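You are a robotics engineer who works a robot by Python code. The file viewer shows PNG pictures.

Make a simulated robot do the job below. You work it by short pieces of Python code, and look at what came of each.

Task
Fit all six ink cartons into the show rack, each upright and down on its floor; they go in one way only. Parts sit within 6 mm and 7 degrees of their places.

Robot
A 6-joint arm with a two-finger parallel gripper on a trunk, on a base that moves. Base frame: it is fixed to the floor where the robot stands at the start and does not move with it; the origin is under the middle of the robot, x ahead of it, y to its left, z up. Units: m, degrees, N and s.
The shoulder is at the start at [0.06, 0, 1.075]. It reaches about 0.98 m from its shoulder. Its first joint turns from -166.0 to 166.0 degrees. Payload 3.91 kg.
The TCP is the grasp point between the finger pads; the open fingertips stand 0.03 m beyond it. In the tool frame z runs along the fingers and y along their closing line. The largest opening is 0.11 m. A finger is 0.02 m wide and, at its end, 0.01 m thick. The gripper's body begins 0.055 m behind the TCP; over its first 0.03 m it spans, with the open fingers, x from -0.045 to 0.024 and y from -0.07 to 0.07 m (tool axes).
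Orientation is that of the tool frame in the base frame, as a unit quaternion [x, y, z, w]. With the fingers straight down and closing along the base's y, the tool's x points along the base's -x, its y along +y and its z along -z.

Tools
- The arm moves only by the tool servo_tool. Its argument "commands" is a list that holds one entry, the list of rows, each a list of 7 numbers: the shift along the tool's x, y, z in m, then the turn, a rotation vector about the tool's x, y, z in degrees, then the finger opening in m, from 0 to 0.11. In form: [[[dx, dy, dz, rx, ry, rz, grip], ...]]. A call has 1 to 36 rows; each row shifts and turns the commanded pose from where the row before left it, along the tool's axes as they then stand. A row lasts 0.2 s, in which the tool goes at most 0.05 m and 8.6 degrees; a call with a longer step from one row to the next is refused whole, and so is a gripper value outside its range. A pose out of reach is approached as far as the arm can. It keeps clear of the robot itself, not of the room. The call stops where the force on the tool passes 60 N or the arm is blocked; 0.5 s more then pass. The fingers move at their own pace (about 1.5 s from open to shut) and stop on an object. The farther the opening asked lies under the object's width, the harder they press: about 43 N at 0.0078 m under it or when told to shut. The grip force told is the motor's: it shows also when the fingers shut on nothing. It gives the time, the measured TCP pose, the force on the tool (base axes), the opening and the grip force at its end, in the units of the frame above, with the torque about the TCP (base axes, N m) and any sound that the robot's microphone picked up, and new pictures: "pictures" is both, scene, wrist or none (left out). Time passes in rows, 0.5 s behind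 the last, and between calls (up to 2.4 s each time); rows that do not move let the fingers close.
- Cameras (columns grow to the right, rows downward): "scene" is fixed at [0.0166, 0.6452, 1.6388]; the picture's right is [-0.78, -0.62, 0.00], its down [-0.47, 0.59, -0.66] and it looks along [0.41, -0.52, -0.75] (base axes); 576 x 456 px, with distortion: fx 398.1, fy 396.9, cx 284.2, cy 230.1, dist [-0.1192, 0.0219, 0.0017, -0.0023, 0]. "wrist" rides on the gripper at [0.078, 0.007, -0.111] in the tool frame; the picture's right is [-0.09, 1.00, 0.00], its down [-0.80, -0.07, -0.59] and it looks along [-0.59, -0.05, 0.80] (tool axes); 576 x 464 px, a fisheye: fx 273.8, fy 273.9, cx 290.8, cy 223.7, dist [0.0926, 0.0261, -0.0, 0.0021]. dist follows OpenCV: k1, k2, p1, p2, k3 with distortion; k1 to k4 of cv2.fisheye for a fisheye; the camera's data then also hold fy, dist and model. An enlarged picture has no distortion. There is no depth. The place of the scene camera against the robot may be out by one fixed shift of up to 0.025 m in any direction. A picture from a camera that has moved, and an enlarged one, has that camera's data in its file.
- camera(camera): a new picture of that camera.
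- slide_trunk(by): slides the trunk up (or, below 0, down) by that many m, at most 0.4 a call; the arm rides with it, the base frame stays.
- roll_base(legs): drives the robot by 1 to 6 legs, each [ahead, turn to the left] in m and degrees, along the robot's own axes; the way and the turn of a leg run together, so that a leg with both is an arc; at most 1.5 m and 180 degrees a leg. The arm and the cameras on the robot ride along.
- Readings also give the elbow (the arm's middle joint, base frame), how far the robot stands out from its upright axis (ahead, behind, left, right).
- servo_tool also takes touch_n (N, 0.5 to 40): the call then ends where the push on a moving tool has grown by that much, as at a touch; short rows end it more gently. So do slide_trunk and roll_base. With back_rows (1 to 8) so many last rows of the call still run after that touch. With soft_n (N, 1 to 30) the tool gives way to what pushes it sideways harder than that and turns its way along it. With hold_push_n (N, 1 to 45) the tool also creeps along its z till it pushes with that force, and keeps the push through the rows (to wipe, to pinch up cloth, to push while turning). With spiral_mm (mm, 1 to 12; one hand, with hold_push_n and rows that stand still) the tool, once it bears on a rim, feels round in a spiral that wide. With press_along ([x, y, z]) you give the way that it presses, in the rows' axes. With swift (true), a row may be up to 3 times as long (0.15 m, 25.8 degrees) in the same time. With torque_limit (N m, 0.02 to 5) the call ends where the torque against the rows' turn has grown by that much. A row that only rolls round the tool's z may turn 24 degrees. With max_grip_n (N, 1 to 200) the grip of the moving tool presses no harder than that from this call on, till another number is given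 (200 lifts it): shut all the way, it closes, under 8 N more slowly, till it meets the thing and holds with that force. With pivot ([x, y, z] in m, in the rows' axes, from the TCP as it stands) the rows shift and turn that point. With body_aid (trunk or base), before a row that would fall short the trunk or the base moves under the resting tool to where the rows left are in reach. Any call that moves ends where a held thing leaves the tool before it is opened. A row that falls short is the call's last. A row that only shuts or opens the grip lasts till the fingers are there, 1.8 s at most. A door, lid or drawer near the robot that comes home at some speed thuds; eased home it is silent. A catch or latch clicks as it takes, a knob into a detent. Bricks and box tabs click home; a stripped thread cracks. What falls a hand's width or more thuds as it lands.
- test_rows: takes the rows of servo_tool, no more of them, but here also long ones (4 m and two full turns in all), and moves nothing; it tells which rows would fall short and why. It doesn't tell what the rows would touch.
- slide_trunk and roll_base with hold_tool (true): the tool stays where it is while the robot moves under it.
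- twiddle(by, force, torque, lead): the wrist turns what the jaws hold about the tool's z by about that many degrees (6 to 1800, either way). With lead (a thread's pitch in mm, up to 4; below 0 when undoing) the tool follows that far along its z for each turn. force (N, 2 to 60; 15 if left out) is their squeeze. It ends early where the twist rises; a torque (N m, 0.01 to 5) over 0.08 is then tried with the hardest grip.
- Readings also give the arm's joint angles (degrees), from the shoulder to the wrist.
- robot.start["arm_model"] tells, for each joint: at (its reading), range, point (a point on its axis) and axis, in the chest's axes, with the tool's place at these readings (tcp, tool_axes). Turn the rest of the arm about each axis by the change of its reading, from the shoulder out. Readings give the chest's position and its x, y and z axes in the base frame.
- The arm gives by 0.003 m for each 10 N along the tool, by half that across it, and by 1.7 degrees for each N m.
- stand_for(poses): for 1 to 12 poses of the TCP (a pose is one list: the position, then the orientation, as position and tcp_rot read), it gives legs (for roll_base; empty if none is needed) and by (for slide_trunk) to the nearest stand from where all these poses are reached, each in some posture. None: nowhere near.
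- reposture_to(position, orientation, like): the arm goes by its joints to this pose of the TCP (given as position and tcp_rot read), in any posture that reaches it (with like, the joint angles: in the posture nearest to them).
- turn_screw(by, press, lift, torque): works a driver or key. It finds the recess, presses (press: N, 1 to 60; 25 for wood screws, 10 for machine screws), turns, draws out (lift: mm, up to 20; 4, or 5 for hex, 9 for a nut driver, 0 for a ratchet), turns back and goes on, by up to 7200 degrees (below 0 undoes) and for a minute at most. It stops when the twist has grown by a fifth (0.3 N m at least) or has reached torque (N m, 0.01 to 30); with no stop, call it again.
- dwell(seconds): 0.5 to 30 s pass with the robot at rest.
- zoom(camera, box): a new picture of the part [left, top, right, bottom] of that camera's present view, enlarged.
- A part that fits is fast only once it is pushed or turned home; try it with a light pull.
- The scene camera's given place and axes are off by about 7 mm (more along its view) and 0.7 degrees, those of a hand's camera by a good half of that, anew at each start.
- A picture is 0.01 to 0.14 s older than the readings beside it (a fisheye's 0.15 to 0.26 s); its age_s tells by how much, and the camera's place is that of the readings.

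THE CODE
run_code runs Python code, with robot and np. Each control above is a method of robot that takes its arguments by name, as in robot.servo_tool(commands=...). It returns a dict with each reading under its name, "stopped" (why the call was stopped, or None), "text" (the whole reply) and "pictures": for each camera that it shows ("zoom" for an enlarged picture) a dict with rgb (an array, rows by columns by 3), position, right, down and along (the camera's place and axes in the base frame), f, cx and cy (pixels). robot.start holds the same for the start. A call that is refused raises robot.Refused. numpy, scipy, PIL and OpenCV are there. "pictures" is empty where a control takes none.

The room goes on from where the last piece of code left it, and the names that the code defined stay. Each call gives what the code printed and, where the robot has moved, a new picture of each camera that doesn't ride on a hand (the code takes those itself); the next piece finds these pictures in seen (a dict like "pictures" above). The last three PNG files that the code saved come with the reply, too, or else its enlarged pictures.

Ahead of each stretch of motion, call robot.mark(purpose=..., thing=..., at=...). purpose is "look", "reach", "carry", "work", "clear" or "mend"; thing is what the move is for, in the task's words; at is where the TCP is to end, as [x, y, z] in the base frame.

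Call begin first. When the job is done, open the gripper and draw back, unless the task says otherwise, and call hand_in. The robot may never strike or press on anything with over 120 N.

Request:
begin()

```text
The code runs in /workdir/runs/start0.
time: 0.0
position: [0.3682, -0.2184, 1.143]
tcp_rot: [0.0, 1.0, 0.0, -0.001]
ft_force: [0.0, 0.6, 0.3]
ft_torque: [0.02, -0.03, 0.02]
grip_width: 0.1099
gripper_force: 0.0
joint angles: [35.5, -1.2, 0.0, 117.0, 0.0, 64.1, -35.5]
elbow: [0.085, -0.0198, 1.4763]
trunk travel left (down, up): [-0.5, 0.11]
robot x, y, heading: [-0.0014, 0.0012, 0.1]
stands out: [0.425, 0.26, 0.263, 0.29]
chest position: [-0.0008, -0.0003, 1.0746]
chest axes: [[1.0, 0.0001, 0.0], [-0.0001, 1.0, 0.0], [0.0, 0.0, 1.0]]
at 0 s; pictures: scene
```

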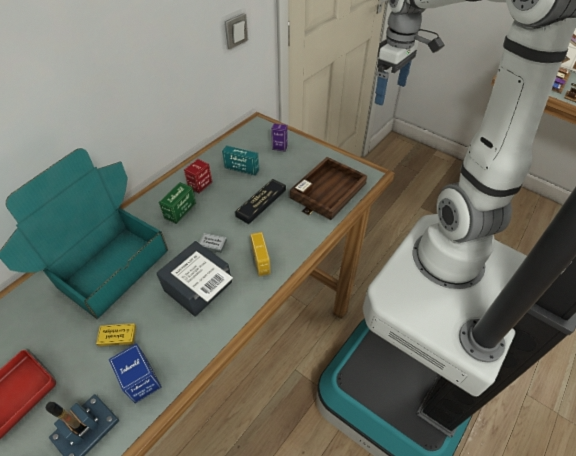

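```python
import numpy as np, cv2
from PIL import Image
print(robot.start.keys())
for k,v in robot.start.items():
    if k not in('pictures',): print(k, v)
print({k:(v if k!='rgb' else v.shape) for k,v in robot.start['pictures']['scene'].items()})
z=robot.zoom(camera='scene',box=[270,135,390,230])
z2=robot.zoom(camera='scene',box=[150,110,310,236])
z3=robot.zoom(camera='scene',box=[140,200,300,326])
print({k:(v if k!='rgb' else v.shape) for k,v in z['pictures']['zoom'].items()})
```

```text
dict_keys(['stopped', 'text', 'time', 'position', 'tcp_rot', 'ft_force', 'ft_torque', 'grip_width', 'gripper_force', 'joint angles', 'elbow', 'trunk travel left (down, up)', 'robot x, y, heading', 'stands out', 'chest position', 'chest axes', 'pictures', 'arm_model'])
stopped None
text time: 0.0
position: [0.3682, -0.2184, 1.143]
tcp_rot: [0.0, 1.0, 0.0, -0.001]
ft_force: [0.0, 0.6, 0.3]
ft_torque: [0.02, -0.03, 0.02]
grip_width: 0.1099
gripper_force: 0.0
joint angles: [35.5, -1.2, 0.0, 117.0, 0.0, 64.1, -35.5]
elbow: [0.085, -0.0198, 1.4763]
trunk travel left (down, up): [-0.5, 0.11]
robot x, y, heading: [-0.0014, 0.0012, 0.1]
stands out: [0.425, 0.26, 0.263, 0.29]
chest position: [-0.0008, -0.0003, 1.0746]
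chest axes: [[1.0, 0.0001, 0.0], [-0.0001, 1.0, 0.0], [0.0, 0.0, 1.0]]
time 0.0
position [0.3682, -0.2184, 1.143]
tcp_rot [0.0, 1.0, 0.0, -0.001]
ft_force [0.0, 0.6, 0.3]
ft_torque [0.02, -0.03, 0.02]
grip_width 0.1099
gripper_force 0.0
joint angles [35.5, -1.2, 0.0, 117.0, 0.0, 64.1, -35.5]
elbow [0.085, -0.0198, 1.4763]
trunk travel left (down, up) [-0.5, 0.11]
robot x, y, heading [-0.0014, 0.0012, 0.1]
stands out [0.425, 0.26, 0.263, 0.29]
chest position [-0.0008, -0.0003, 1.0746]
chest axes [[1.0, 0.0001, 0.0], [-0.0001, 1.0, 0.0], [0.0, 0.0, 1.0]]
arm_model {'at': [35.45, -1.15, 0.0, 117.04, 0.0, 64.11, -35.45], 'range': [[-164.0, 164.0], [-84.0, 118.0], [0.0, 0.0], [2.0, 147.0], [-164.0, 164.0], [-115.0, 115.0], [-172.0, 172.0]], 'point': [[0.06, 0.0, -0.1598], [0.06, 0.0, 0.0002], [0.058, 0.0014, 0.1201], [0.0842, -0.0173, 0.4008], [0.1844, -0.0886, 0.3832], [0.3688, -0.2199, 0.2733], [0.3688, -0.2199, 0.2033]], 'axis': [[0.0, 0.0, -1.0], [0.58, 0.8146, 0.0], [0.0, 0.0, 0.0], [0.58, 0.8146, 0.0], [0.7329, -0.5218, -0.4366], [0.58, 0.8146, 0.0], [0.0001, -0.0001, -1.0]], 'slides': [False, False, False, False, False, False, False], 'tcp': [0.3688, -0.2199, 0.0683], 'tool_axes': [[-1.0, 0.0, -0.0001], [0.0, 1.0, -0.0001], [0.0001, -0.0001, -1.0]]}
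{'position': array([0.0166, 0.6452, 1.6388]), 'right': array([-0.7838, -0.621 ,  0.    ]), 'down': array([-0.465 ,  0.587 , -0.6627]), 'along': array([ 0.4115, -0.5194, -0.7489]), 'f': 398.1, 'cx': 284.2, 'cy': 230.1, 'fy': 396.9, 'dist': array([-0.1192,  0.0219,  0.0017, -0.0023,  0.    ]), 'model': 'radial', 'age_s': 0.076, 'rgb': (456, 576, 3)}
{'position': array([0.0166, 0.6452, 1.6388]), 'right': array([-0.7838, -0.621 ,  0.    ]), 'down': array([-0.465 ,  0.587 , -0.6627]), 'along': array([ 0.4115, -0.5194, -0.7489]), 'f': 1863.4, 'cx': 69.1, 'cy': 454.7, 'age_s': 0.076, 'rgb': (454, 576, 3)}
at 0 s; pictures: 002_zoom.png, 003_zoom.png, 004_zoom.png
```

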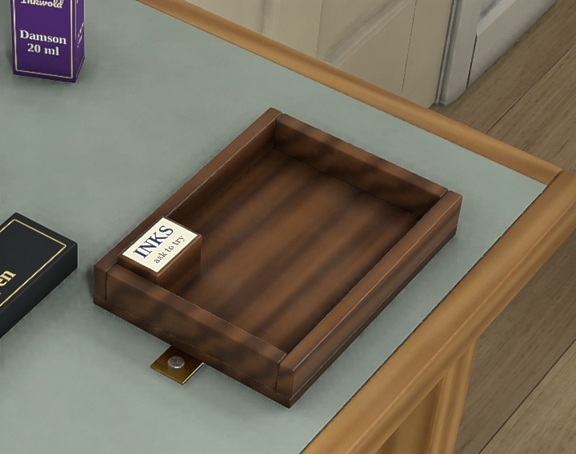

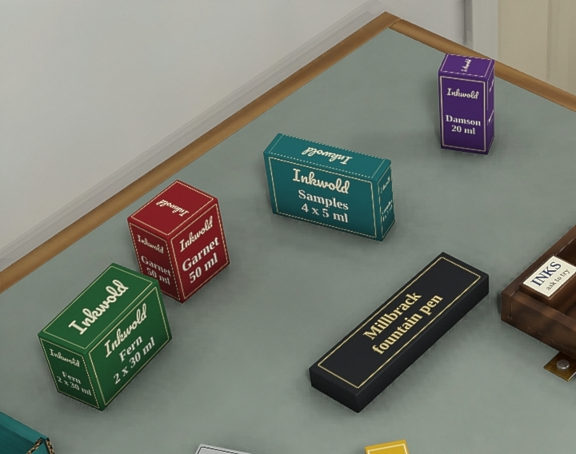

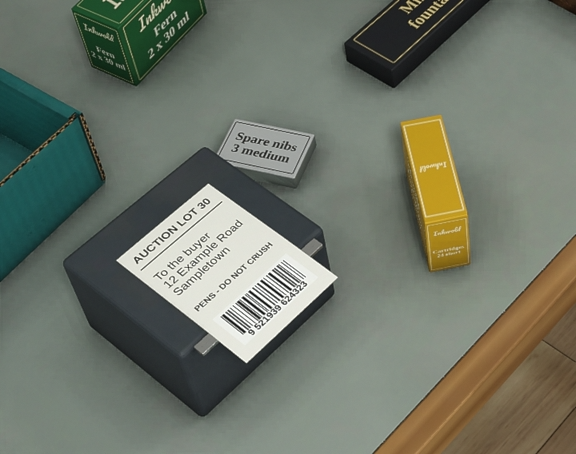

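```python
z4=robot.zoom(camera='scene',box=[70,305,190,410])
Image.fromarray(z4['pictures']['zoom']['rgb']).save('a.png')
w=robot.camera(camera='wrist')
Image.fromarray(w['pictures']['wrist']['rgb']).save('b.png')
print({k:(v if k!='rgb' else v.shape) for k,v in w['pictures']['wrist'].items()})
s=robot.camera(camera='scene')
Image.fromarray(s['pictures']['scene']['rgb']).resize((1152,912),Image.LANCZOS).save('c.png')
```

```text
{'position': array([ 0.2908, -0.2126,  1.2543]), 'right': array([8.87e-02, 9.96e-01, 5.00e-04]), 'down': array([ 0.8016, -0.0717,  0.5935]), 'along': array([ 0.5913, -0.0522, -0.8048]), 'f': 273.8, 'cx': 290.8, 'cy': 223.7, 'fy': 273.9, 'dist': array([ 0.0926,  0.0261, -0.    ,  0.0021]), 'model': 'fisheye', 'age_s': 0.217, 'rgb': (464, 576, 3)}
at 0 s; pictures: a.png, b.png, c.png
```

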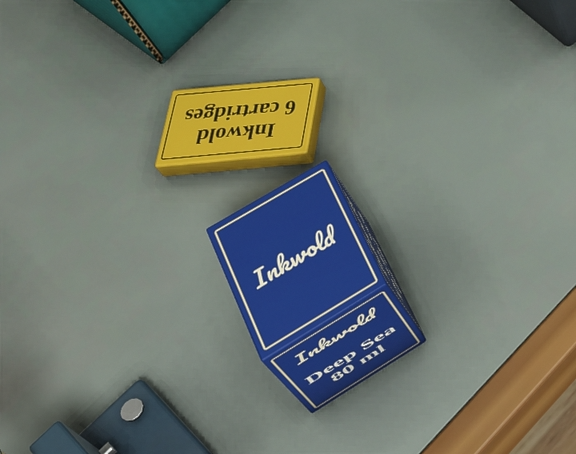

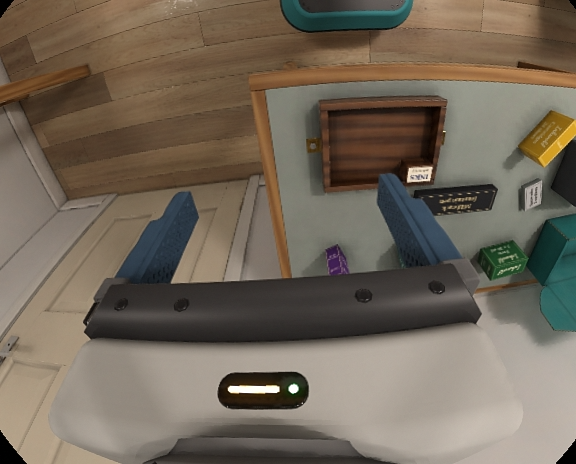

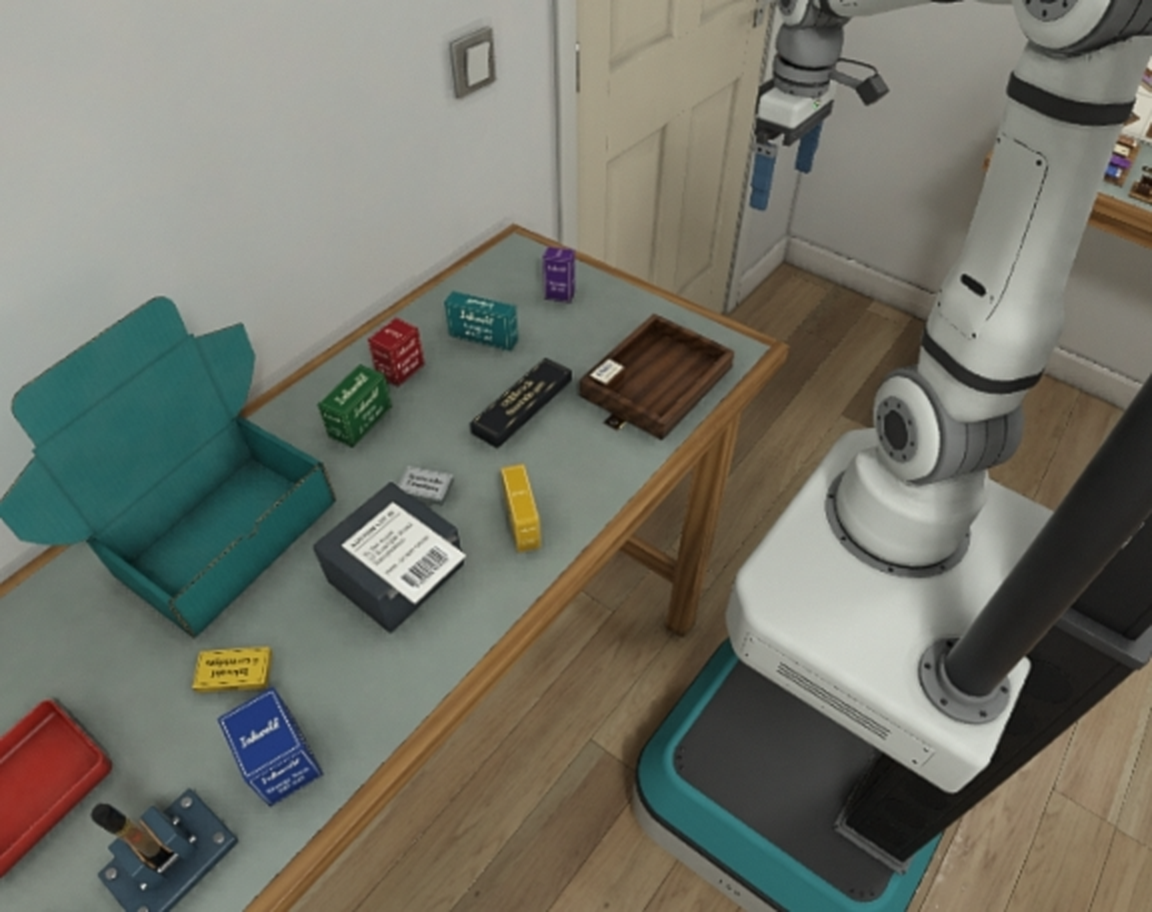

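```python
P={}
def Z(name,cam,box,save=True):
    r=robot.zoom(camera=cam,box=box)['pictures']['zoom']
    P[name]=r
    if save: Image.fromarray(r['rgb']).save(name+'.png')
    print(name,{k:(np.round(v,4).tolist() if k!='rgb' else v.shape) for k,v in r.items()})
    return r
Z('w0_rack','wrist',[300,80,460,208])
Z('w0_right','wrist',[456,95,576,215])
Z('w0_green','wrist',[440,170,576,300])
```

```text
w0_rack {'position': [0.2908, -0.2126, 1.2543], 'right': [0.0887, 0.996, 0.0005], 'down': [0.8016, -0.0717, 0.5935], 'along': [0.5913, -0.0522, -0.8048], 'f': 829.1, 'cx': -28.0, 'cy': 567.8, 'age_s': 0.217, 'rgb': (576, 576, 3)}
w0_right {'position': [0.2908, -0.2126, 1.2543], 'right': [0.0887, 0.996, 0.0005], 'down': [0.8016, -0.0717, 0.5935], 'along': [0.5913, -0.0522, -0.8048], 'f': 712.7, 'cx': -470.5, 'cy': 536.1, 'age_s': 0.217, 'rgb': (576, 576, 3)}
w0_green {'position': [0.2908, -0.2126, 1.2543], 'right': [0.0887, 0.996, 0.0005], 'down': [0.8016, -0.0717, 0.5935], 'along': [0.5913, -0.0522, -0.8048], 'f': 700.3, 'cx': -410.7, 'cy': 247.8, 'age_s': 0.217, 'rgb': (576, 576, 3)}
at 0 s; pictures: w0_rack.png, w0_right.png, w0_green.png
```

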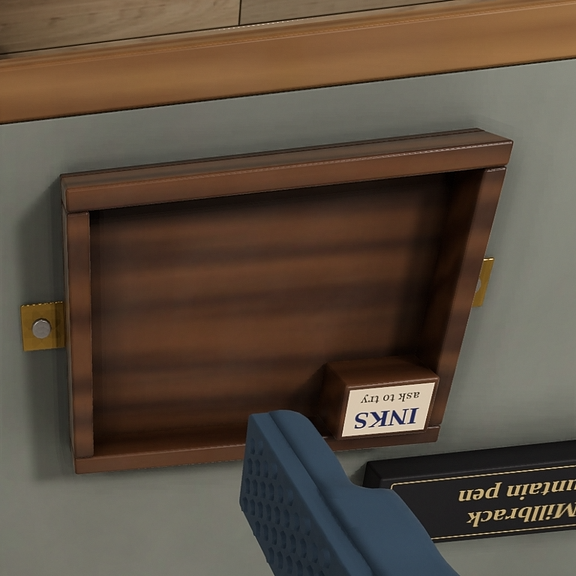

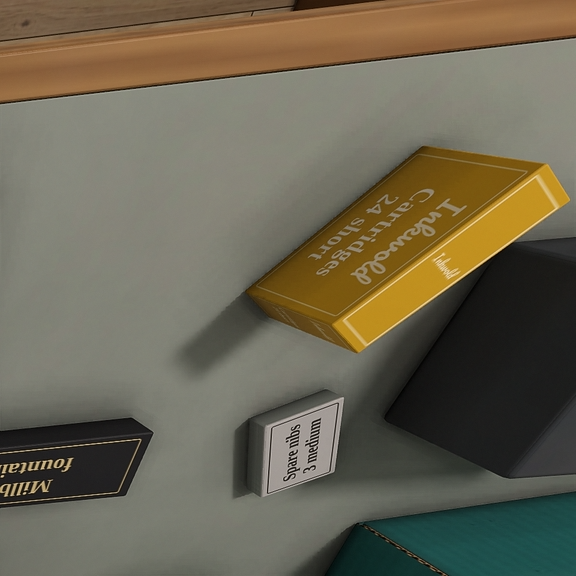

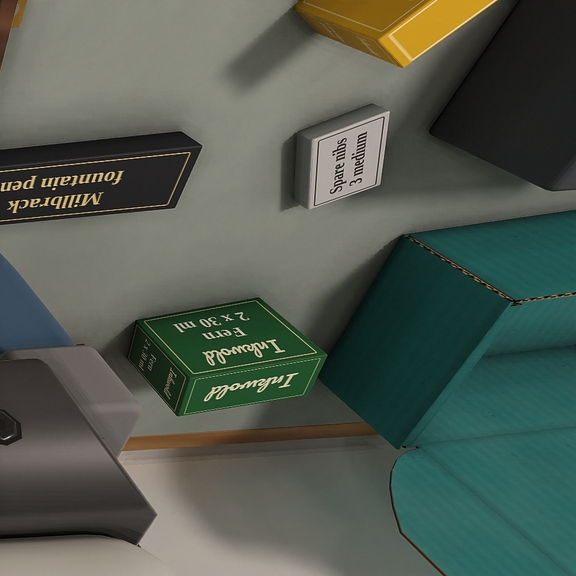

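```python
Z('s_rack','scene',[281,139,377,235])
Z('s_purple','scene',[216,104,312,200])
Z('s_redgreen','scene',[140,140,236,236])
```

```text
s_rack {'position': [0.0166, 0.6452, 1.6388], 'right': [-0.7838, -0.621, 0.0], 'down': [-0.465, 0.587, -0.6627], 'along': [0.4115, -0.5194, -0.7489], 'f': 1851.0, 'cx': 76.1, 'cy': 431.6, 'age_s': 0.076, 'rgb': (454, 576, 3)}
s_purple {'position': [0.0166, 0.6452, 1.6388], 'right': [-0.7838, -0.621, 0.0], 'down': [-0.465, 0.587, -0.6627], 'along': [0.4115, -0.5194, -0.7489], 'f': 1838.9, 'cx': 382.4, 'cy': 593.8, 'age_s': 0.076, 'rgb': (454, 576, 3)}
s_redgreen {'position': [0.0166, 0.6452, 1.6388], 'right': [-0.7838, -0.621, 0.0], 'down': [-0.465, 0.587, -0.6627], 'along': [0.4115, -0.5194, -0.7489], 'f': 1838.9, 'cx': 739.1, 'cy': 427.1, 'age_s': 0.076, 'rgb': (454, 576, 3)}
at 0 s; pictures: s_rack.png, s_purple.png, s_redgreen.png
```

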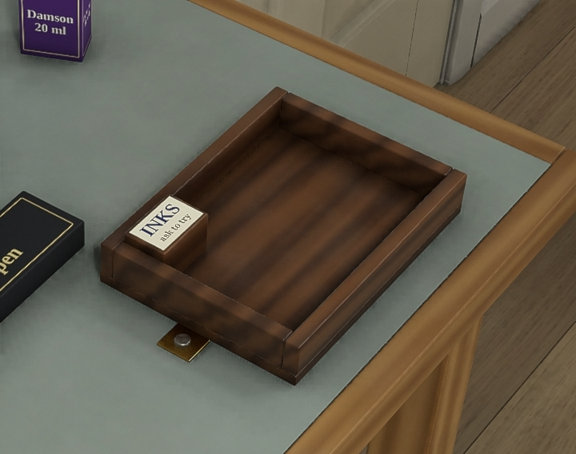

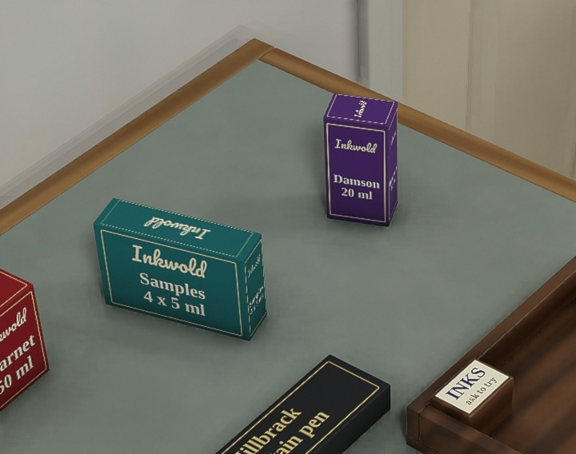

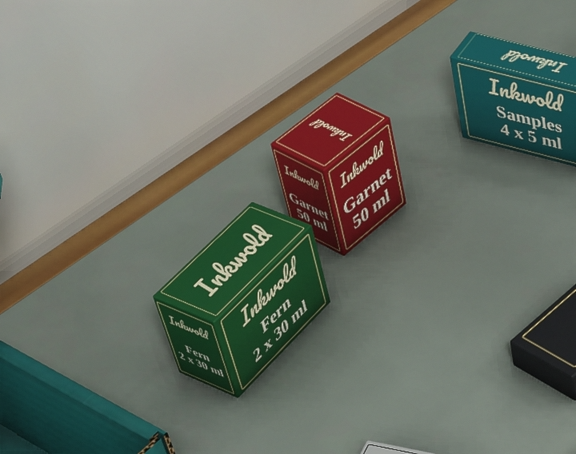

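```python
Z('s_yellow','scene',[190,200,286,296])
Z('s_blue','scene',[85,315,181,411])
Z('w0_purple','wrist',[290,200,386,296])
```

```text
s_yellow {'position': [0.0166, 0.6452, 1.6388], 'right': [-0.7838, -0.621, 0.0], 'down': [-0.465, 0.587, -0.6627], 'along': [0.4115, -0.5194, -0.7489], 'f': 1865.1, 'cx': 505.8, 'cy': 142.3, 'age_s': 0.076, 'rgb': (454, 576, 3)}
s_blue {'position': [0.0166, 0.6452, 1.6388], 'right': [-0.7838, -0.621, 0.0], 'down': [-0.465, 0.587, -0.6627], 'along': [0.4115, -0.5194, -0.7489], 'f': 1727.3, 'cx': 968.3, 'cy': -373.4, 'age_s': 0.076, 'rgb': (454, 576, 3)}
w0_purple {'position': [0.2908, -0.2126, 1.2543], 'right': [0.0887, 0.996, 0.0005], 'down': [0.8016, -0.0717, 0.5935], 'along': [0.5913, -0.0522, -0.8048], 'f': 1568.4, 'cx': 4.7, 'cy': 141.0, 'age_s': 0.217, 'rgb': (576, 576, 3)}
at 0 s; pictures: s_yellow.png, s_blue.png, w0_purple.png
```

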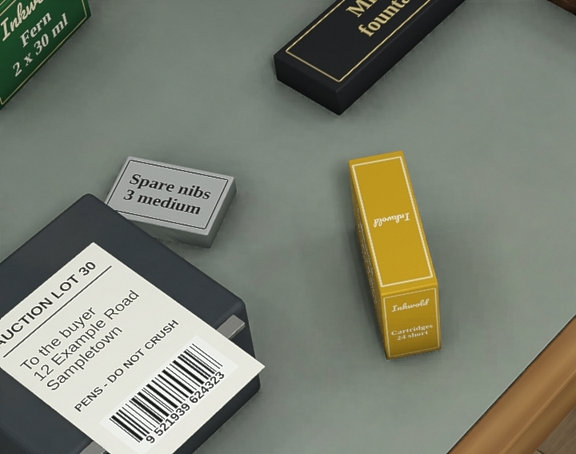

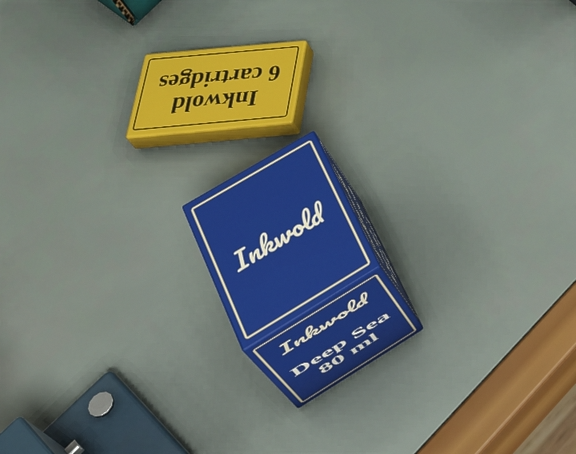

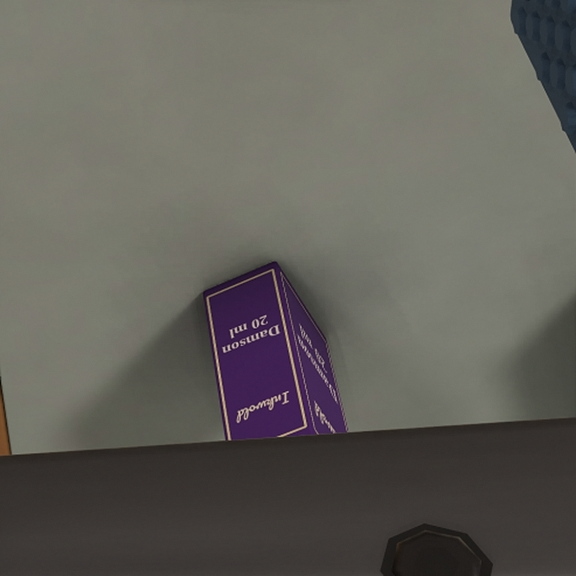

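```python
def ray(p,u,v):
    d=p['right']*(u-p['cx'])/p['f']+p['down']*(v-p['cy'])/p.get('fy',p['f'])+p['along']
    return np.array(p['position']),d/np.linalg.norm(d)
def tri(obs):
    A=np.zeros((3,3));b=np.zeros(3);R=[]
    for n,u,v in obs:
        o,d=ray(P[n],u,v);M=np.eye(3)-np.outer(d,d);A+=M;b+=M@o;R.append((M,o))
    x=np.linalg.solve(A,b)
    return x,[round(1000*np.linalg.norm(M@(x-o)),1) for M,o in R]
def onz(n,u,v,z):
    o,d=ray(P[n],u,v);return o+d*(z-o[2])/d[2]
np.set_printoptions(precision=4,suppress=True)
for nm,o in dict(
 screw=[('s_rack',182,340),('w0_rack',481,283)],
 rack_nl_top=[('s_rack',299,348),('w0_rack',513,141)],
 rack_nr_top=[('s_rack',466,174),('w0_rack',66,182)],
 rack_fr_top=[('s_rack',277,87),('w0_rack',76,473)],
 rack_fl_top=[('s_rack',101,245),('w0_rack',438,441)],
 sign1=[('s_rack',203,213),('w0_rack',351,390)],
 sign2=[('s_rack',162,251),('w0_rack',435,383)],
 sign3=[('s_rack',129,233),('w0_rack',423,429)],
 sign4=[('s_rack',171,196),('w0_rack',342,437)],
 nib=[('s_yellow',236,177),('w0_right',269,427)],
 ytop1=[('s_yellow',403,151),('w0_right',337,327)],
 ytop2=[('s_yellow',349,160),('w0_right',359,353)],
 ytop3=[('s_yellow',438,284),('w0_right',548,164)],
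 ytop4=[('s_yellow',381,292),('w0_right',571,199)],
 ybot=[('s_yellow',441,348),('w0_right',423,146)],
 pbot=[('s_purple',389,226),('w0_purple',276,261)],
 pbot2=[('s_purple',397,201),('w0_purple',202,291)],
 gbot=[('s_redgreen',238,397),('w0_green',259,297)],
 gbot2=[('s_redgreen',331,300),('w0_green',135,320)],
).items(): print(nm,*tri(o))
def big(name,box,s=4,out='big.png'):
    im=Image.fromarray(P[name]['rgb']).crop(box); im=im.resize((im.width*s,im.height*s),Image.BICUBIC); im.save(out)
```

```text
screw [0.436  0.0139 0.8642] [np.float64(1.8), np.float64(1.8)]
rack_nl_top [ 0.3693 -0.003   0.8879] [np.float64(0.4), np.float64(0.4)]
rack_nr_top [ 0.3671 -0.1813  0.8972] [np.float64(0.8), np.float64(0.8)]
rack_fr_top [ 0.5033 -0.1792  0.8967] [np.float64(2.7), np.float64(2.7)]
rack_fl_top [0.5061 0.0004 0.8882] [np.float64(2.8), np.float64(2.8)]
sign1 [ 0.4697 -0.0516  0.8975] [np.float64(2.6), np.float64(2.6)]
sign2 [ 0.4709 -0.0123  0.8949] [np.float64(2.5), np.float64(2.5)]
sign3 [ 0.495  -0.0122  0.895 ] [np.float64(2.9), np.float64(2.9)]
sign4 [ 0.4938 -0.0517  0.8978] [np.float64(2.4), np.float64(2.4)]
nib [0.5378 0.2205 0.8652] [np.float64(2.8), np.float64(2.8)]
ytop1 [0.4543 0.1768 0.908 ] [np.float64(1.7), np.float64(1.7)]
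ytop2 [0.4717 0.1984 0.9066] [np.float64(3.0), np.float64(3.0)]
ytop3 [0.3864 0.2301 0.9049] [np.float64(1.6), np.float64(1.6)]
ytop4 [0.4036 0.2516 0.9053] [np.float64(2.8), np.float64(2.8)]
ybot [0.3865 0.23   0.8506] [np.float64(1.4), np.float64(1.4)]
pbot [ 0.64   -0.1535  0.8649] [np.float64(5.0), np.float64(5.0)]
pbot2 [ 0.6519 -0.1781  0.8651] [np.float64(5.8), np.float64(5.8)]
gbot [0.6844 0.2635 0.8519] [np.float64(5.1), np.float64(5.1)]
gbot2 [0.6987 0.1765 0.854 ] [np.float64(5.5), np.float64(5.5)]
at 0 s; pictures: none, as the robot has not moved
```

```python
from scipy.spatial.transform import Rotation as Rot
from scipy.optimize import least_squares
def quick(n,top,bot,z0):
    # bot: list of (index, u, v)
    hs=[]
    for i,u,v in bot:
        b=onz(n,u,v,z0);o,d=ray(P[n],*top[i])
        t=np.dot((b-o)[:2],d[:2])/np.dot(d[:2],d[:2]);hs.append(o[2]+t*d[2]-z0)
    h=np.mean(hs);T=np.array([onz(n,u,v,z0+h) for u,v in top])
    e=np.roll(T,-1,0)-T
    return T.mean(0),np.linalg.norm(e,axis=1)*1000,np.degrees(np.arctan2(e[:,1],e[:,0])),np.array(hs)*1000
C=dict(
purple=('s_purple',[(333,94),(398,101),(388,128),(323,118)],[(3,328,217),(2,389,226),(1,397,201)]),
teal=('s_purple',[(114,199),(262,233),(244,259),(94,223)],[(3,105,304),(2,250,340),(1,267,313)]),
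red=('s_redgreen',[(336,93),(389,118),(325,169),(271,143)],[(2,343,255),(1,406,203)]),
green=('s_redgreen',[(252,202),(312,225),(215,321),(153,297)],[(3,179,372),(2,238,397),(1,331,300)]),
yellow=('s_yellow',[(349,160),(403,151),(438,284),(381,292)],[(3,387,358),(2,441,349)]),
blue=('s_blue',[(182,207),(314,131),(379,268),(243,348)],[(3,299,407),(2,423,328)]),
rack=('s_rack',[(277,87),(466,174),(299,348),(101,245)],[(2,295,385),(1,461,210),(3,100,280)]),
)
for k,(n,t,b) in C.items(): print(k,*[np.round(a,3) for a in quick(n,t,b,0.857)])
im=Image.fromarray(P['s_rack']['rgb']).crop((80,70,480,400));im=im.resize((1200,990),Image.BICUBIC)
Image.fromarray((255*(np.array(im)/255.)**0.6).astype(np.uint8)).save('a.png')
im=Image.fromarray(P['w0_rack']['rgb']).crop((20,110,530,490));im=im.resize((1275,950),Image.BICUBIC)
Image.fromarray((255*(np.array(im)/255.)**0.6).astype(np.uint8)).save('b.png')
```

```text
purple [ 0.68  -0.168  0.937] [44.323 31.756 44.405 28.542] [-152.296  116.131   23.552  -63.977] [80.194 79.304 81.08 ]
teal [ 0.703 -0.013  0.922] [102.826  27.918 103.369  27.065] [-161.679  107.326   17.84   -73.848] [65.606 65.569 64.865]
red [0.75  0.116 0.926] [43.152 57.011 43.072 57.462] [-175.698   94.413    4.9    -85.506] [69.201 68.78 ]
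green [0.716 0.225 0.918] [43.156 88.55  42.552 89.483] [-169.152  100.499   12.105  -79.104] [61.323 62.023 61.107]
yellow [0.428 0.217 0.912] [28.314 88.544 27.994 87.282] [-129.016  141.58    48.39   -38.183] [55.653 54.697]
blue [0.42  0.599 0.93 ] [58.192 73.097 57.053 71.591] [-105.798  163.31    72.698  -15.782] [74.651 71.725]
rack [ 0.442 -0.098  0.887] [140.279 189.017 140.143 189.82 ] [-179.459   90.796    0.869  -89.163] [30.564 29.28  28.836]
at 0 s; pictures: a.png, b.png
```

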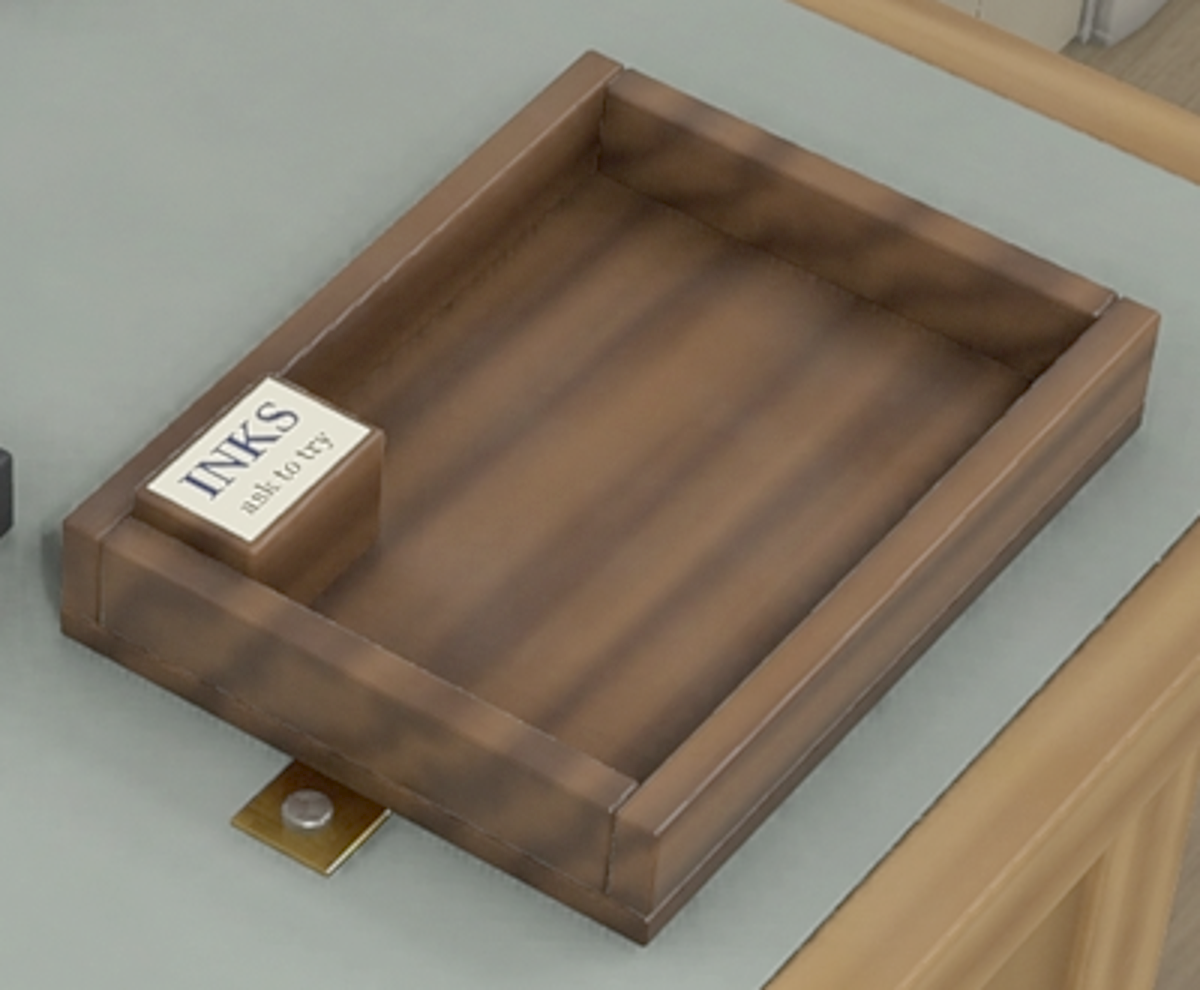

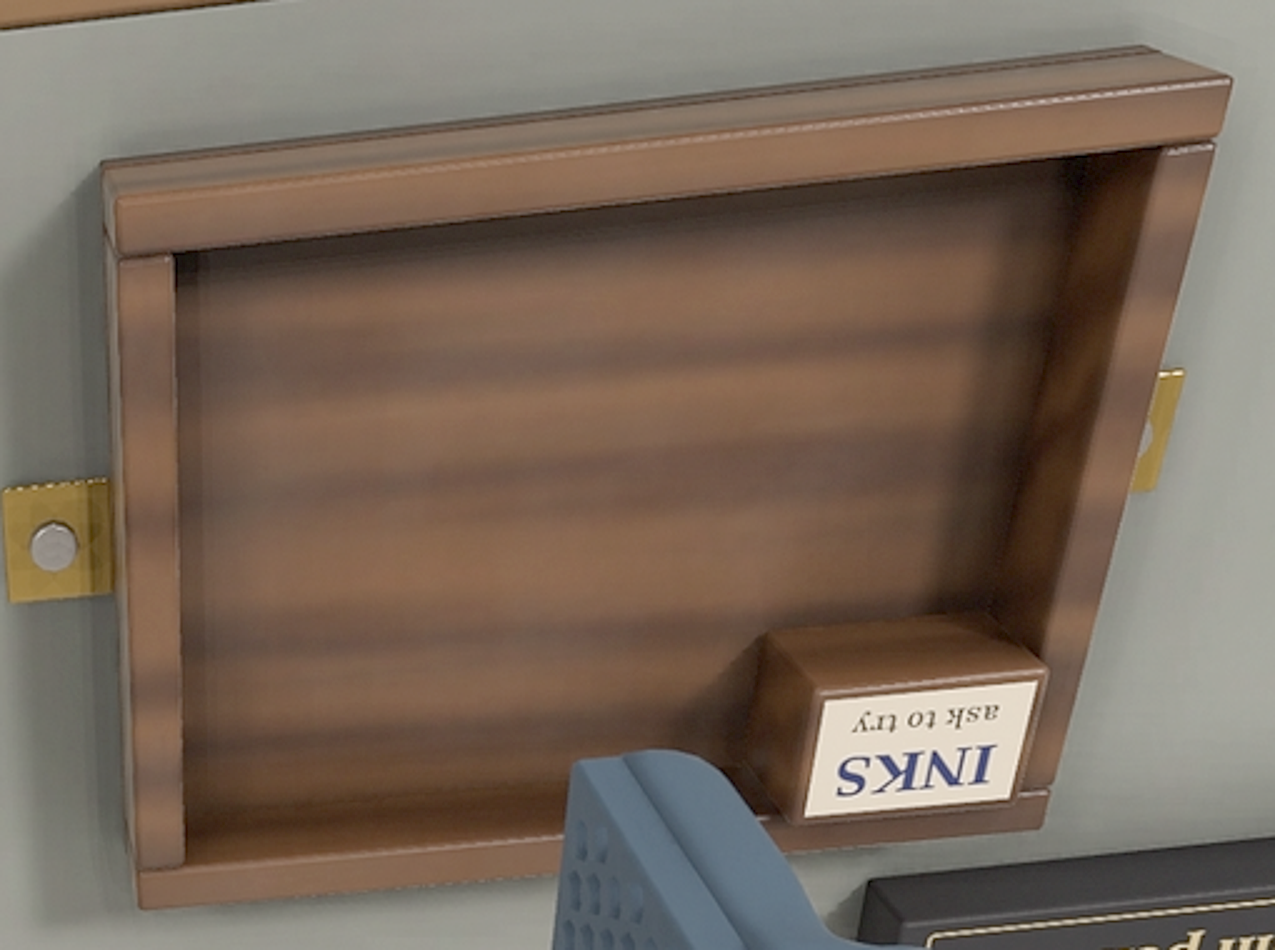

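```python
pcs=dict(purple=(2,3),teal=(2,7),red=(3,4),green=(3,6),yellow=(2,6),blue=(4,5))
G=np.full((8,11),'.',dtype='<U1');G[6:8,8:11]='#'
sols=[]
def rec(left,pl):
    if not left: sols.append((G.copy(),dict(pl)));return
    i,j=np.argwhere(G=='.')[0]
    for k in left:
        for a,b in (pcs[k],pcs[k][::-1]):
            if i+a<=8 and j+b<=11 and (G[i:i+a,j:j+b]=='.').all():
                G[i:i+a,j:j+b]=k[0];pl[k]=(int(i),int(j),a,b);rec([q for q in left if q!=k],pl);G[i:i+a,j:j+b]='.';del pl[k]
rec(list(pcs),{})
for g,pl in sols:
    print('\n'.join(''.join(r) for r in g[::-1,::-1]));print(pl);print()
```

```text
###yygggggg
###yygggggg
rrryygggggg
rrryyppbbbb
rrryyppbbbb
rrryyppbbbb
tttttttbbbb
tttttttbbbb
{'blue': (0, 0, 5, 4), 'teal': (0, 4, 2, 7), 'purple': (2, 4, 3, 2), 'yellow': (2, 6, 6, 2), 'red': (2, 8, 4, 3), 'green': (5, 0, 3, 6)}
at 0 s; pictures: none, as the robot has not moved
```

```python
def cr(x0,y0,s): return lambda u,v:(x0+(u+.5)/s-.5,y0+(v+.5)/s-.5)
for n in P: P[n]['cam']='scene' if n.startswith('s') else 'wrist'
# parameters
X={'scene':np.zeros(6),'wrist':np.zeros(6),'z0':np.array([0.857]),
 'rack':np.array([0.442,-0.098,0.8,0.123,0.168,0.009,0.030,0.006,0.030,0.045,0.036])} # x,y,yaw,inx,iny,wall,h,floor,signx,signy,signh
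init=dict(purple=(.68,-.168,26,.043,.028,.080),teal=(.703,-.013,106.8,.103,.028,.065),red=(.75,.116,94.5,.058,.043,.069),green=(.716,.225,100.7,.088,.043,.061),yellow=(.428,.217,141.7,.088,.028,.055),blue=(.42,.599,163.8,.073,.058,.073))
for k,v in init.items(): X[k]=np.array(v,float)
def R2(a):
    a=np.radians(a);return np.array([[np.cos(a),-np.sin(a),0],[np.sin(a),np.cos(a),0],[0,0,1]])
def campose(p,X):
    R=np.stack([p['right'],p['down'],p['along']],1);c=X[p['cam']]
    U,_,Vt=np.linalg.svd(R);R=U@Vt
    return np.array(p['position'])+R@c[:3],R@Rot.from_rotvec(c[3:]).as_matrix()
def proj(p,X,W):
    o,R=campose(p,X);q=(np.atleast_2d(W)-o)@R
    return np.stack([p['cx']+p['f']*q[:,0]/q[:,2],p['cy']+p.get('fy',p['f'])*q[:,1]/q[:,2]],1)
def cray(n,u,v):
    p=P[n];o,R=campose(p,X);d=R@np.array([(u-p['cx'])/p['f'],(v-p['cy'])/p.get('fy',p['f']),1]);return o,d/np.linalg.norm(d)
def conz(n,u,v,z):
    o,d=cray(n,u,v);return o+d*(z-o[2])/d[2]
def pt(X,key):
    z0=X['z0'][0]
    if key[0]=='rack':
        x,y,a,ix,iy,w,h,fl,sx,sy,sh=X['rack'];_,kind,i,j=key
        if kind=='ot': l=[i*(ix/2+w),j*(iy/2+w),h]
        if kind=='ob': l=[i*(ix/2+w),j*(iy/2+w),0]
        if kind=='it': l=[i*ix/2,j*iy/2,h]
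        if kind=='if': l=[i*ix/2,j*iy/2,fl]
        if kind in('st','sf'): l=[ix/2-(sx if i<0 else 0),iy/2-(sy if j<0 else 0),sh if kind=='st' else fl]
        return np.array([x,y,z0])+R2(a)@l
    if key[0]=='pt': return X[key[1]]
    x,y,a,L,W,H=X[key[0]];_,i,j,k=key
    return np.array([x,y,z0])+R2(a)@[i*L/2,j*W/2,k*H]
OBS=[]
def add(n,key,u,v,s=1.2): OBS.append((n,key,u,v,s))
def addbox(n,name,pts,s=1.2):
    keys=[(name,i,j,k) for i in(-1,1) for j in(-1,1) for k in(0,1)]
    for (u,v,k) in pts:
        ks=[q for q in keys if q[3]==k]
        w=conz(n,u,v,X['z0'][0]+k*X[name][5])
        d=[np.linalg.norm(pt(X,q)-w) for q in ks];add(n,ks[int(np.argmin(d))],u,v,s)
for k,(n,t,b) in C.items():
    if k!='rack': addbox(n,k,[(u,v,1) for u,v in t]+[(u,v,0) for _,u,v in b])
addbox('w0_right','yellow',[(337,327,1),(359,353,1),(548,164,1),(571,199,1),(423,146,0),(246,291,0)],1.5)
addbox('w0_green','green',[(259,297,0),(135,320,0),(128,356,0),(326,353,1),(187,378,1),(177,416,1),(308,394,1)],1.5)
addbox('w0_purple','purple',[(276,261,0),(202,291,0),(326,339,0)],2)
f=cr(80,70,3)
for key,uv in {('ot',1,-1):(590,49),('ot',-1,-1):(1161,312),('ot',-1,1):(657,836),('ot',1,1):(63,523),('it',1,-1):(607,84),('it',-1,-1):(1100,316),('it',-1,1):(639,783),('it',1,1):(130,515),('if',1,-1):(599,170),('ob',-1,1):(646,946),('ob',-1,-1):(1142,422),('ob',1,1):(61,631),('st',1,-1):(273,373),('st',-1,-1):(385,430),('st',-1,1):(252,553),('st',1,1):(134,497)}.items(): add('s_rack',('rack',)+key,*f(*uv))
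f=cr(20,110,2.5)
for key,uv in {('it',-1,-1):(174,253),('it',-1,1):(1165,147),('it',1,-1):(185,865),('it',1,1):(1020,792),('ot',-1,-1):(116,197),('ot',-1,1):(1233,78),('ot',1,-1):(140,909),('ot',1,1):(1043,829),('st',-1,-1):(815,688),('st',-1,1):(1048,667),('st',1,1):(1018,806),('st',1,-1):(795,825),('ob',-1,-1):(101,162),('ob',-1,1):(1147,44),('sf',-1,-1):(765,632)}.items(): add('w0_rack',('rack',)+key,*f(*uv))
EXTRA=[]
def fit(show=True):
    global X
    names=list(X);x0=np.concatenate([X[k] for k in names]);sz=np.cumsum([0]+[len(X[k]) for k in names])
    def un(x): return {k:x[sz[i]:sz[i+1]] for i,k in enumerate(names)}
    def res(x):
        Y=un(x);r=[];cp={}
        for n,key,u,v,s in OBS:
            p=P[n]
            if n not in cp: cp[n]=campose(p,Y)
            o,R=cp[n];q=(pt(Y,key)-o)@R
            r+=[(p['cx']+p['f']*q[0]/q[2]-u)/s,(p['cy']+p['f']*q[1]/q[2]-v)/s]
        r+=list(Y['scene'][:3]/[.008,.008,.012])+list(Y['scene'][3:]/np.radians(.6))
        r+=list(Y['wrist'][:3]/[.003,.003,.004])+list(Y['wrist'][3:]/np.radians(.35))
        for e in EXTRA: r+=list(e(Y))
        return np.array(r)
    s=least_squares(res,x0,x_scale='jac',loss='soft_l1',f_scale=2);X={k:v.copy() for k,v in un(s.x).items()}
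    sd=un(np.sqrt(np.diag(np.linalg.pinv(s.jac.T@s.jac))))
    if show:
        for k in names: print(k,X[k],'+-',sd[k][:3])
        r=s.fun[:2*len(OBS)].reshape(-1,2);print('rms',np.sqrt((r**2).mean()))
        for o,q in zip(OBS,r):
            if np.abs(q).max()>2.5: print(o,q*o[4])
fit()
print('table far edge',conz('s_redgreen',0,280,X['z0'][0]),conz('s_redgreen',420,0,X['z0'][0]),conz('s_purple',253,39,X['z0'][0]))
```

```text
scene [-0.001   0.0072  0.0081 -0.0084 -0.0072  0.0011] +- [0.0057 0.0059 0.0106]
wrist [-0.0004  0.0007 -0.0012  0.0027  0.002   0.0031] +- [0.003  0.0029 0.0039]
z0 [0.8415] +- [0.0066]
rack [ 0.4429 -0.084   0.5932  0.1213  0.1676  0.0096  0.0308  0.0081  0.0293
  0.045   0.0364] +- [0.004  0.0032 0.2878]
purple [ 0.6799 -0.1537 26.6256  0.0435  0.0284  0.0799] +- [0.0063 0.0038 0.8774]
teal [  0.7038   0.0002 107.9872   0.0279   0.1032   0.0653] +- [0.0065 0.0043 0.5544]
red [ 0.7516  0.1284 94.1542  0.0572  0.0432  0.0691] +- [0.007  0.0053 0.7291]
green [  0.7183   0.2357 100.7243   0.0888   0.0431   0.0617] +- [0.0067 0.0061 0.4324]
yellow [  0.4304   0.2275 142.0208   0.0879   0.0278   0.0558] +- [0.0042 0.0055 0.4102]
blue [  0.4228   0.6079 163.9753   0.0723   0.0578   0.0741] +- [0.005  0.0098 0.3988]
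rms 2.978020718976292
('w0_purple', ('purple', -1, 1, 0), 202, 291, 2) [ 70.5118 -28.3176]
('w0_rack', ('rack', 'it', 1, 1), 427.7, 426.5, 1.2) [-5.2729 -0.4564]
table far edge [0.8772 0.3013 0.8415] [ 0.8778 -0.0597  0.8415] [ 0.8793 -0.266   0.8415]
at 0 s; pictures: none, as the robot has not moved
```

```python
OBS=[o for o in OBS if o[1][0]!='teal' and o[0]!='w0_purple' and not(o[0]=='w0_rack' and o[1]==('rack','it',1,1))]
X['teal']=np.array([.7038,.0002,18,.1032,.0279,.0653])
n,t,b=C['teal'];addbox(n,'teal',[(u,v,1) for u,v in t]+[(u,v,0) for _,u,v in b])
addbox('w0_purple','purple',[(276,261,0),(202,291,0),(326,339,0)],2)
print(OBS[-3:])
fit()
from scipy.interpolate import splprep,splev
D0=np.diag([-1.,1,-1])
def Rt(psi): return R2(psi)@D0
last=robot.start
def pose(r=None):
    r=r or last
    return np.array(r['position']),Rot.from_quat(r['tcp_rot']).as_matrix()
def yaw_of(R): return np.degrees(np.arctan2(-R[0,1],R[1,1]))
def rows_from(p0,R0,seq):
    rows=[];p,R=p0,R0
    for q,Q,g in seq:
        rows.append([*(R.T@(q-p)),*np.degrees(Rot.from_matrix(R.T@Q).as_rotvec()),float(g)]);p,R=q,Q
    return [[float(round(a,6)) for a in r] for r in rows]
def corner_path(pts,rad=0.04):
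    pts=[np.array(p,float) for p in pts];out=[pts[0]]
    for i in range(1,len(pts)-1):
        a,b,c=pts[i-1:i+2];la,lc=np.linalg.norm(a-b),np.linalg.norm(c-b)
        rr=rad[i-1] if hasattr(rad,'__len__') else rad
        s=b+(a-b)/la*min(rr,la*(.95 if i==1 else .5));e=b+(c-b)/lc*min(rr*1.5,lc*(.95 if i==len(pts)-2 else .5))
        for t in np.linspace(0,1,15): out.append((1-t)**2*s+2*t*(1-t)*b+t*t*e)
    out.append(pts[-1]);return np.array(out)
def plan(wps,psi,g,v=0.04,w=7.5,rad=0.04,turn=(0,1),gwin=(0,1),g0=None,start=None,nmin=2):
    p0,R0=start or pose();pa=corner_path([p0]+list(wps),rad)
    s=np.r_[0,np.cumsum(np.linalg.norm(np.diff(pa,axis=0),axis=1))];L=max(s[-1],1e-9)
    rv=Rot.from_matrix(R0.T@Rt(psi)).as_rotvec();g0=g if g0 is None else g0
    for n in range(nmin,80):
        t=np.arange(1,n+1)/n;a=min(.5,3/n)
        u=np.where(t<a,t*t/(2*a),np.where(t>1-a,1-a-(1-t)**2/(2*a),t-a/2))/(1-a)
        fr=np.clip((u-turn[0])/(turn[1]-turn[0]),0,1);fr=.6*fr+.4*fr*fr*(3-2*fr)
        fg=np.clip((u-gwin[0])/(gwin[1]-gwin[0]),0,1)
        if np.diff(np.r_[0,u]).max()*L<=v and np.diff(np.r_[0,fr]).max()*np.degrees(np.linalg.norm(rv))<=w: break
    seq=[(np.array([np.interp(ui*L,s,pa[:,k]) for k in range(3)]),R0@Rot.from_rotvec(rv*f).as_matrix(),g if h>0 else g0) for ui,f,h in zip(u,fr,fg)]
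    return rows_from(p0,R0,seq)
def go(rows,**kw):
    global last
    last=robot.servo_tool(commands=[rows],**kw);p,R=pose()
    print(len(rows),'rows; stopped',last['stopped'],'| p',p,'yaw %.2f'%yaw_of(R),'z',R[:,2],'F',last['ft_force'],'T',last['ft_torque'],'grip',last['grip_width'],last['gripper_force'],'J',last['joint angles'])
    extra=[l for l in last['text'].split('\n') if l.split(':')[0] not in('time','position','tcp_rot','ft_force','ft_torque','grip_width','gripper_force','joint angles','elbow','robot x, y, heading','stands out','chest position','chest axes','trunk travel left (down, up)')]
    if extra: print(extra)
    return last
rows=plan([[.700,-.002,1.0]],18,.065)
print(len(rows),robot.test_rows(commands=[rows])['text'])
```

```text
[('w0_purple', ('purple', -1, 1, 0), 276, 261, 2), ('w0_purple', ('purple', -1, -1, 0), 202, 291, 2), ('w0_purple', ('purple', 1, 1, 0), 326, 339, 2)]
scene [-0.0011  0.0061  0.0071 -0.0099 -0.0078  0.001 ] +- [0.0056 0.0057 0.0104]
wrist [-0.0003  0.0006 -0.0011  0.0015  0.0013  0.0026] +- [0.003  0.0029 0.0039]
z0 [0.8405] +- [0.0065]
rack [ 0.4437 -0.0842  0.5997  0.1215  0.1677  0.0097  0.0307  0.008   0.0293
  0.0449  0.0365] +- [0.004  0.0032 0.2855]
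purple [ 0.6805 -0.1532 25.6003  0.0437  0.0285  0.0802] +- [0.0062 0.0037 0.7846]
teal [ 0.7048  0.0005 18.0166  0.1033  0.0279  0.0654] +- [0.0064 0.0042 0.553 ]
red [ 0.7527  0.1288 94.1311  0.0572  0.0432  0.0693] +- [0.007  0.0052 0.7286]
green [  0.7194   0.2362 100.7283   0.0889   0.0432   0.0619] +- [0.0066 0.006  0.4309]
yellow [  0.4311   0.2277 142.0564   0.088    0.0278   0.0559] +- [0.0041 0.0054 0.4084]
blue [  0.4236   0.6089 163.9601   0.0725   0.058    0.0744] +- [0.005  0.0096 0.3962]
rms 0.5722940513309661
14 every row is in reach
at 0 s; pictures: scene
```

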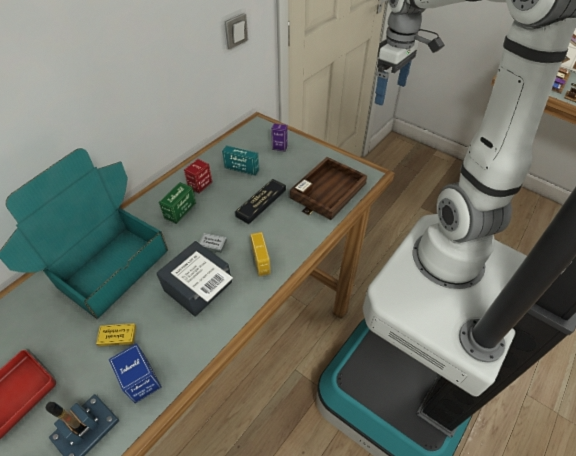

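```python
Z('s_fing','scene',[345,30,441,126]);P['s_fing']['cam']='scene'
Z('w0_fl','wrist',[130,180,226,276]);P['w0_fl']['cam']='wrist'
Z('w0_fr','wrist',[360,165,456,261]);P['w0_fr']['cam']='wrist'
p,R=pose()
for n in('s_fing','w0_fl','w0_fr'):
    im=P[n]['rgb'].copy()
    for sy in(-1,1):
        for x in(-.01,.01):
            for y in(.055,.065):
                uv=proj(P[n],X,p+R@[x,sy*y,.03])[0]
                cv2.circle(im,tuple(int(round(a)) for a in uv),2,(255,0,0) if y==.055 else (255,255,0),-1)
    Image.fromarray(im).resize((im.shape[1]*3//2,im.shape[0]*3//2),Image.BICUBIC).save(n+'.png')
```

```text
s_fing {'position': [0.0166, 0.6452, 1.6388], 'right': [-0.7838, -0.621, 0.0], 'down': [-0.465, 0.587, -0.6627], 'along': [0.4115, -0.5194, -0.7489], 'f': 1696.0, 'cx': -197.5, 'cy': 905.2, 'age_s': 0.076, 'rgb': (454, 576, 3)}
w0_fl {'position': [0.2908, -0.2126, 1.2543], 'right': [0.0887, 0.996, 0.0005], 'down': [0.8016, -0.0717, 0.5935], 'along': [0.5913, -0.0522, -0.8048], 'f': 1421.5, 'cx': 916.8, 'cy': 263.0, 'age_s': 0.217, 'rgb': (576, 576, 3)}
w0_fr {'position': [0.2908, -0.2126, 1.2543], 'right': [0.0887, 0.996, 0.0005], 'down': [0.8016, -0.0717, 0.5935], 'along': [0.5913, -0.0522, -0.8048], 'f': 1402.9, 'cx': -360.6, 'cy': 349.2, 'age_s': 0.217, 'rgb': (576, 576, 3)}
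at 0 s; pictures: s_fing.png, w0_fl.png, w0_fr.png
```

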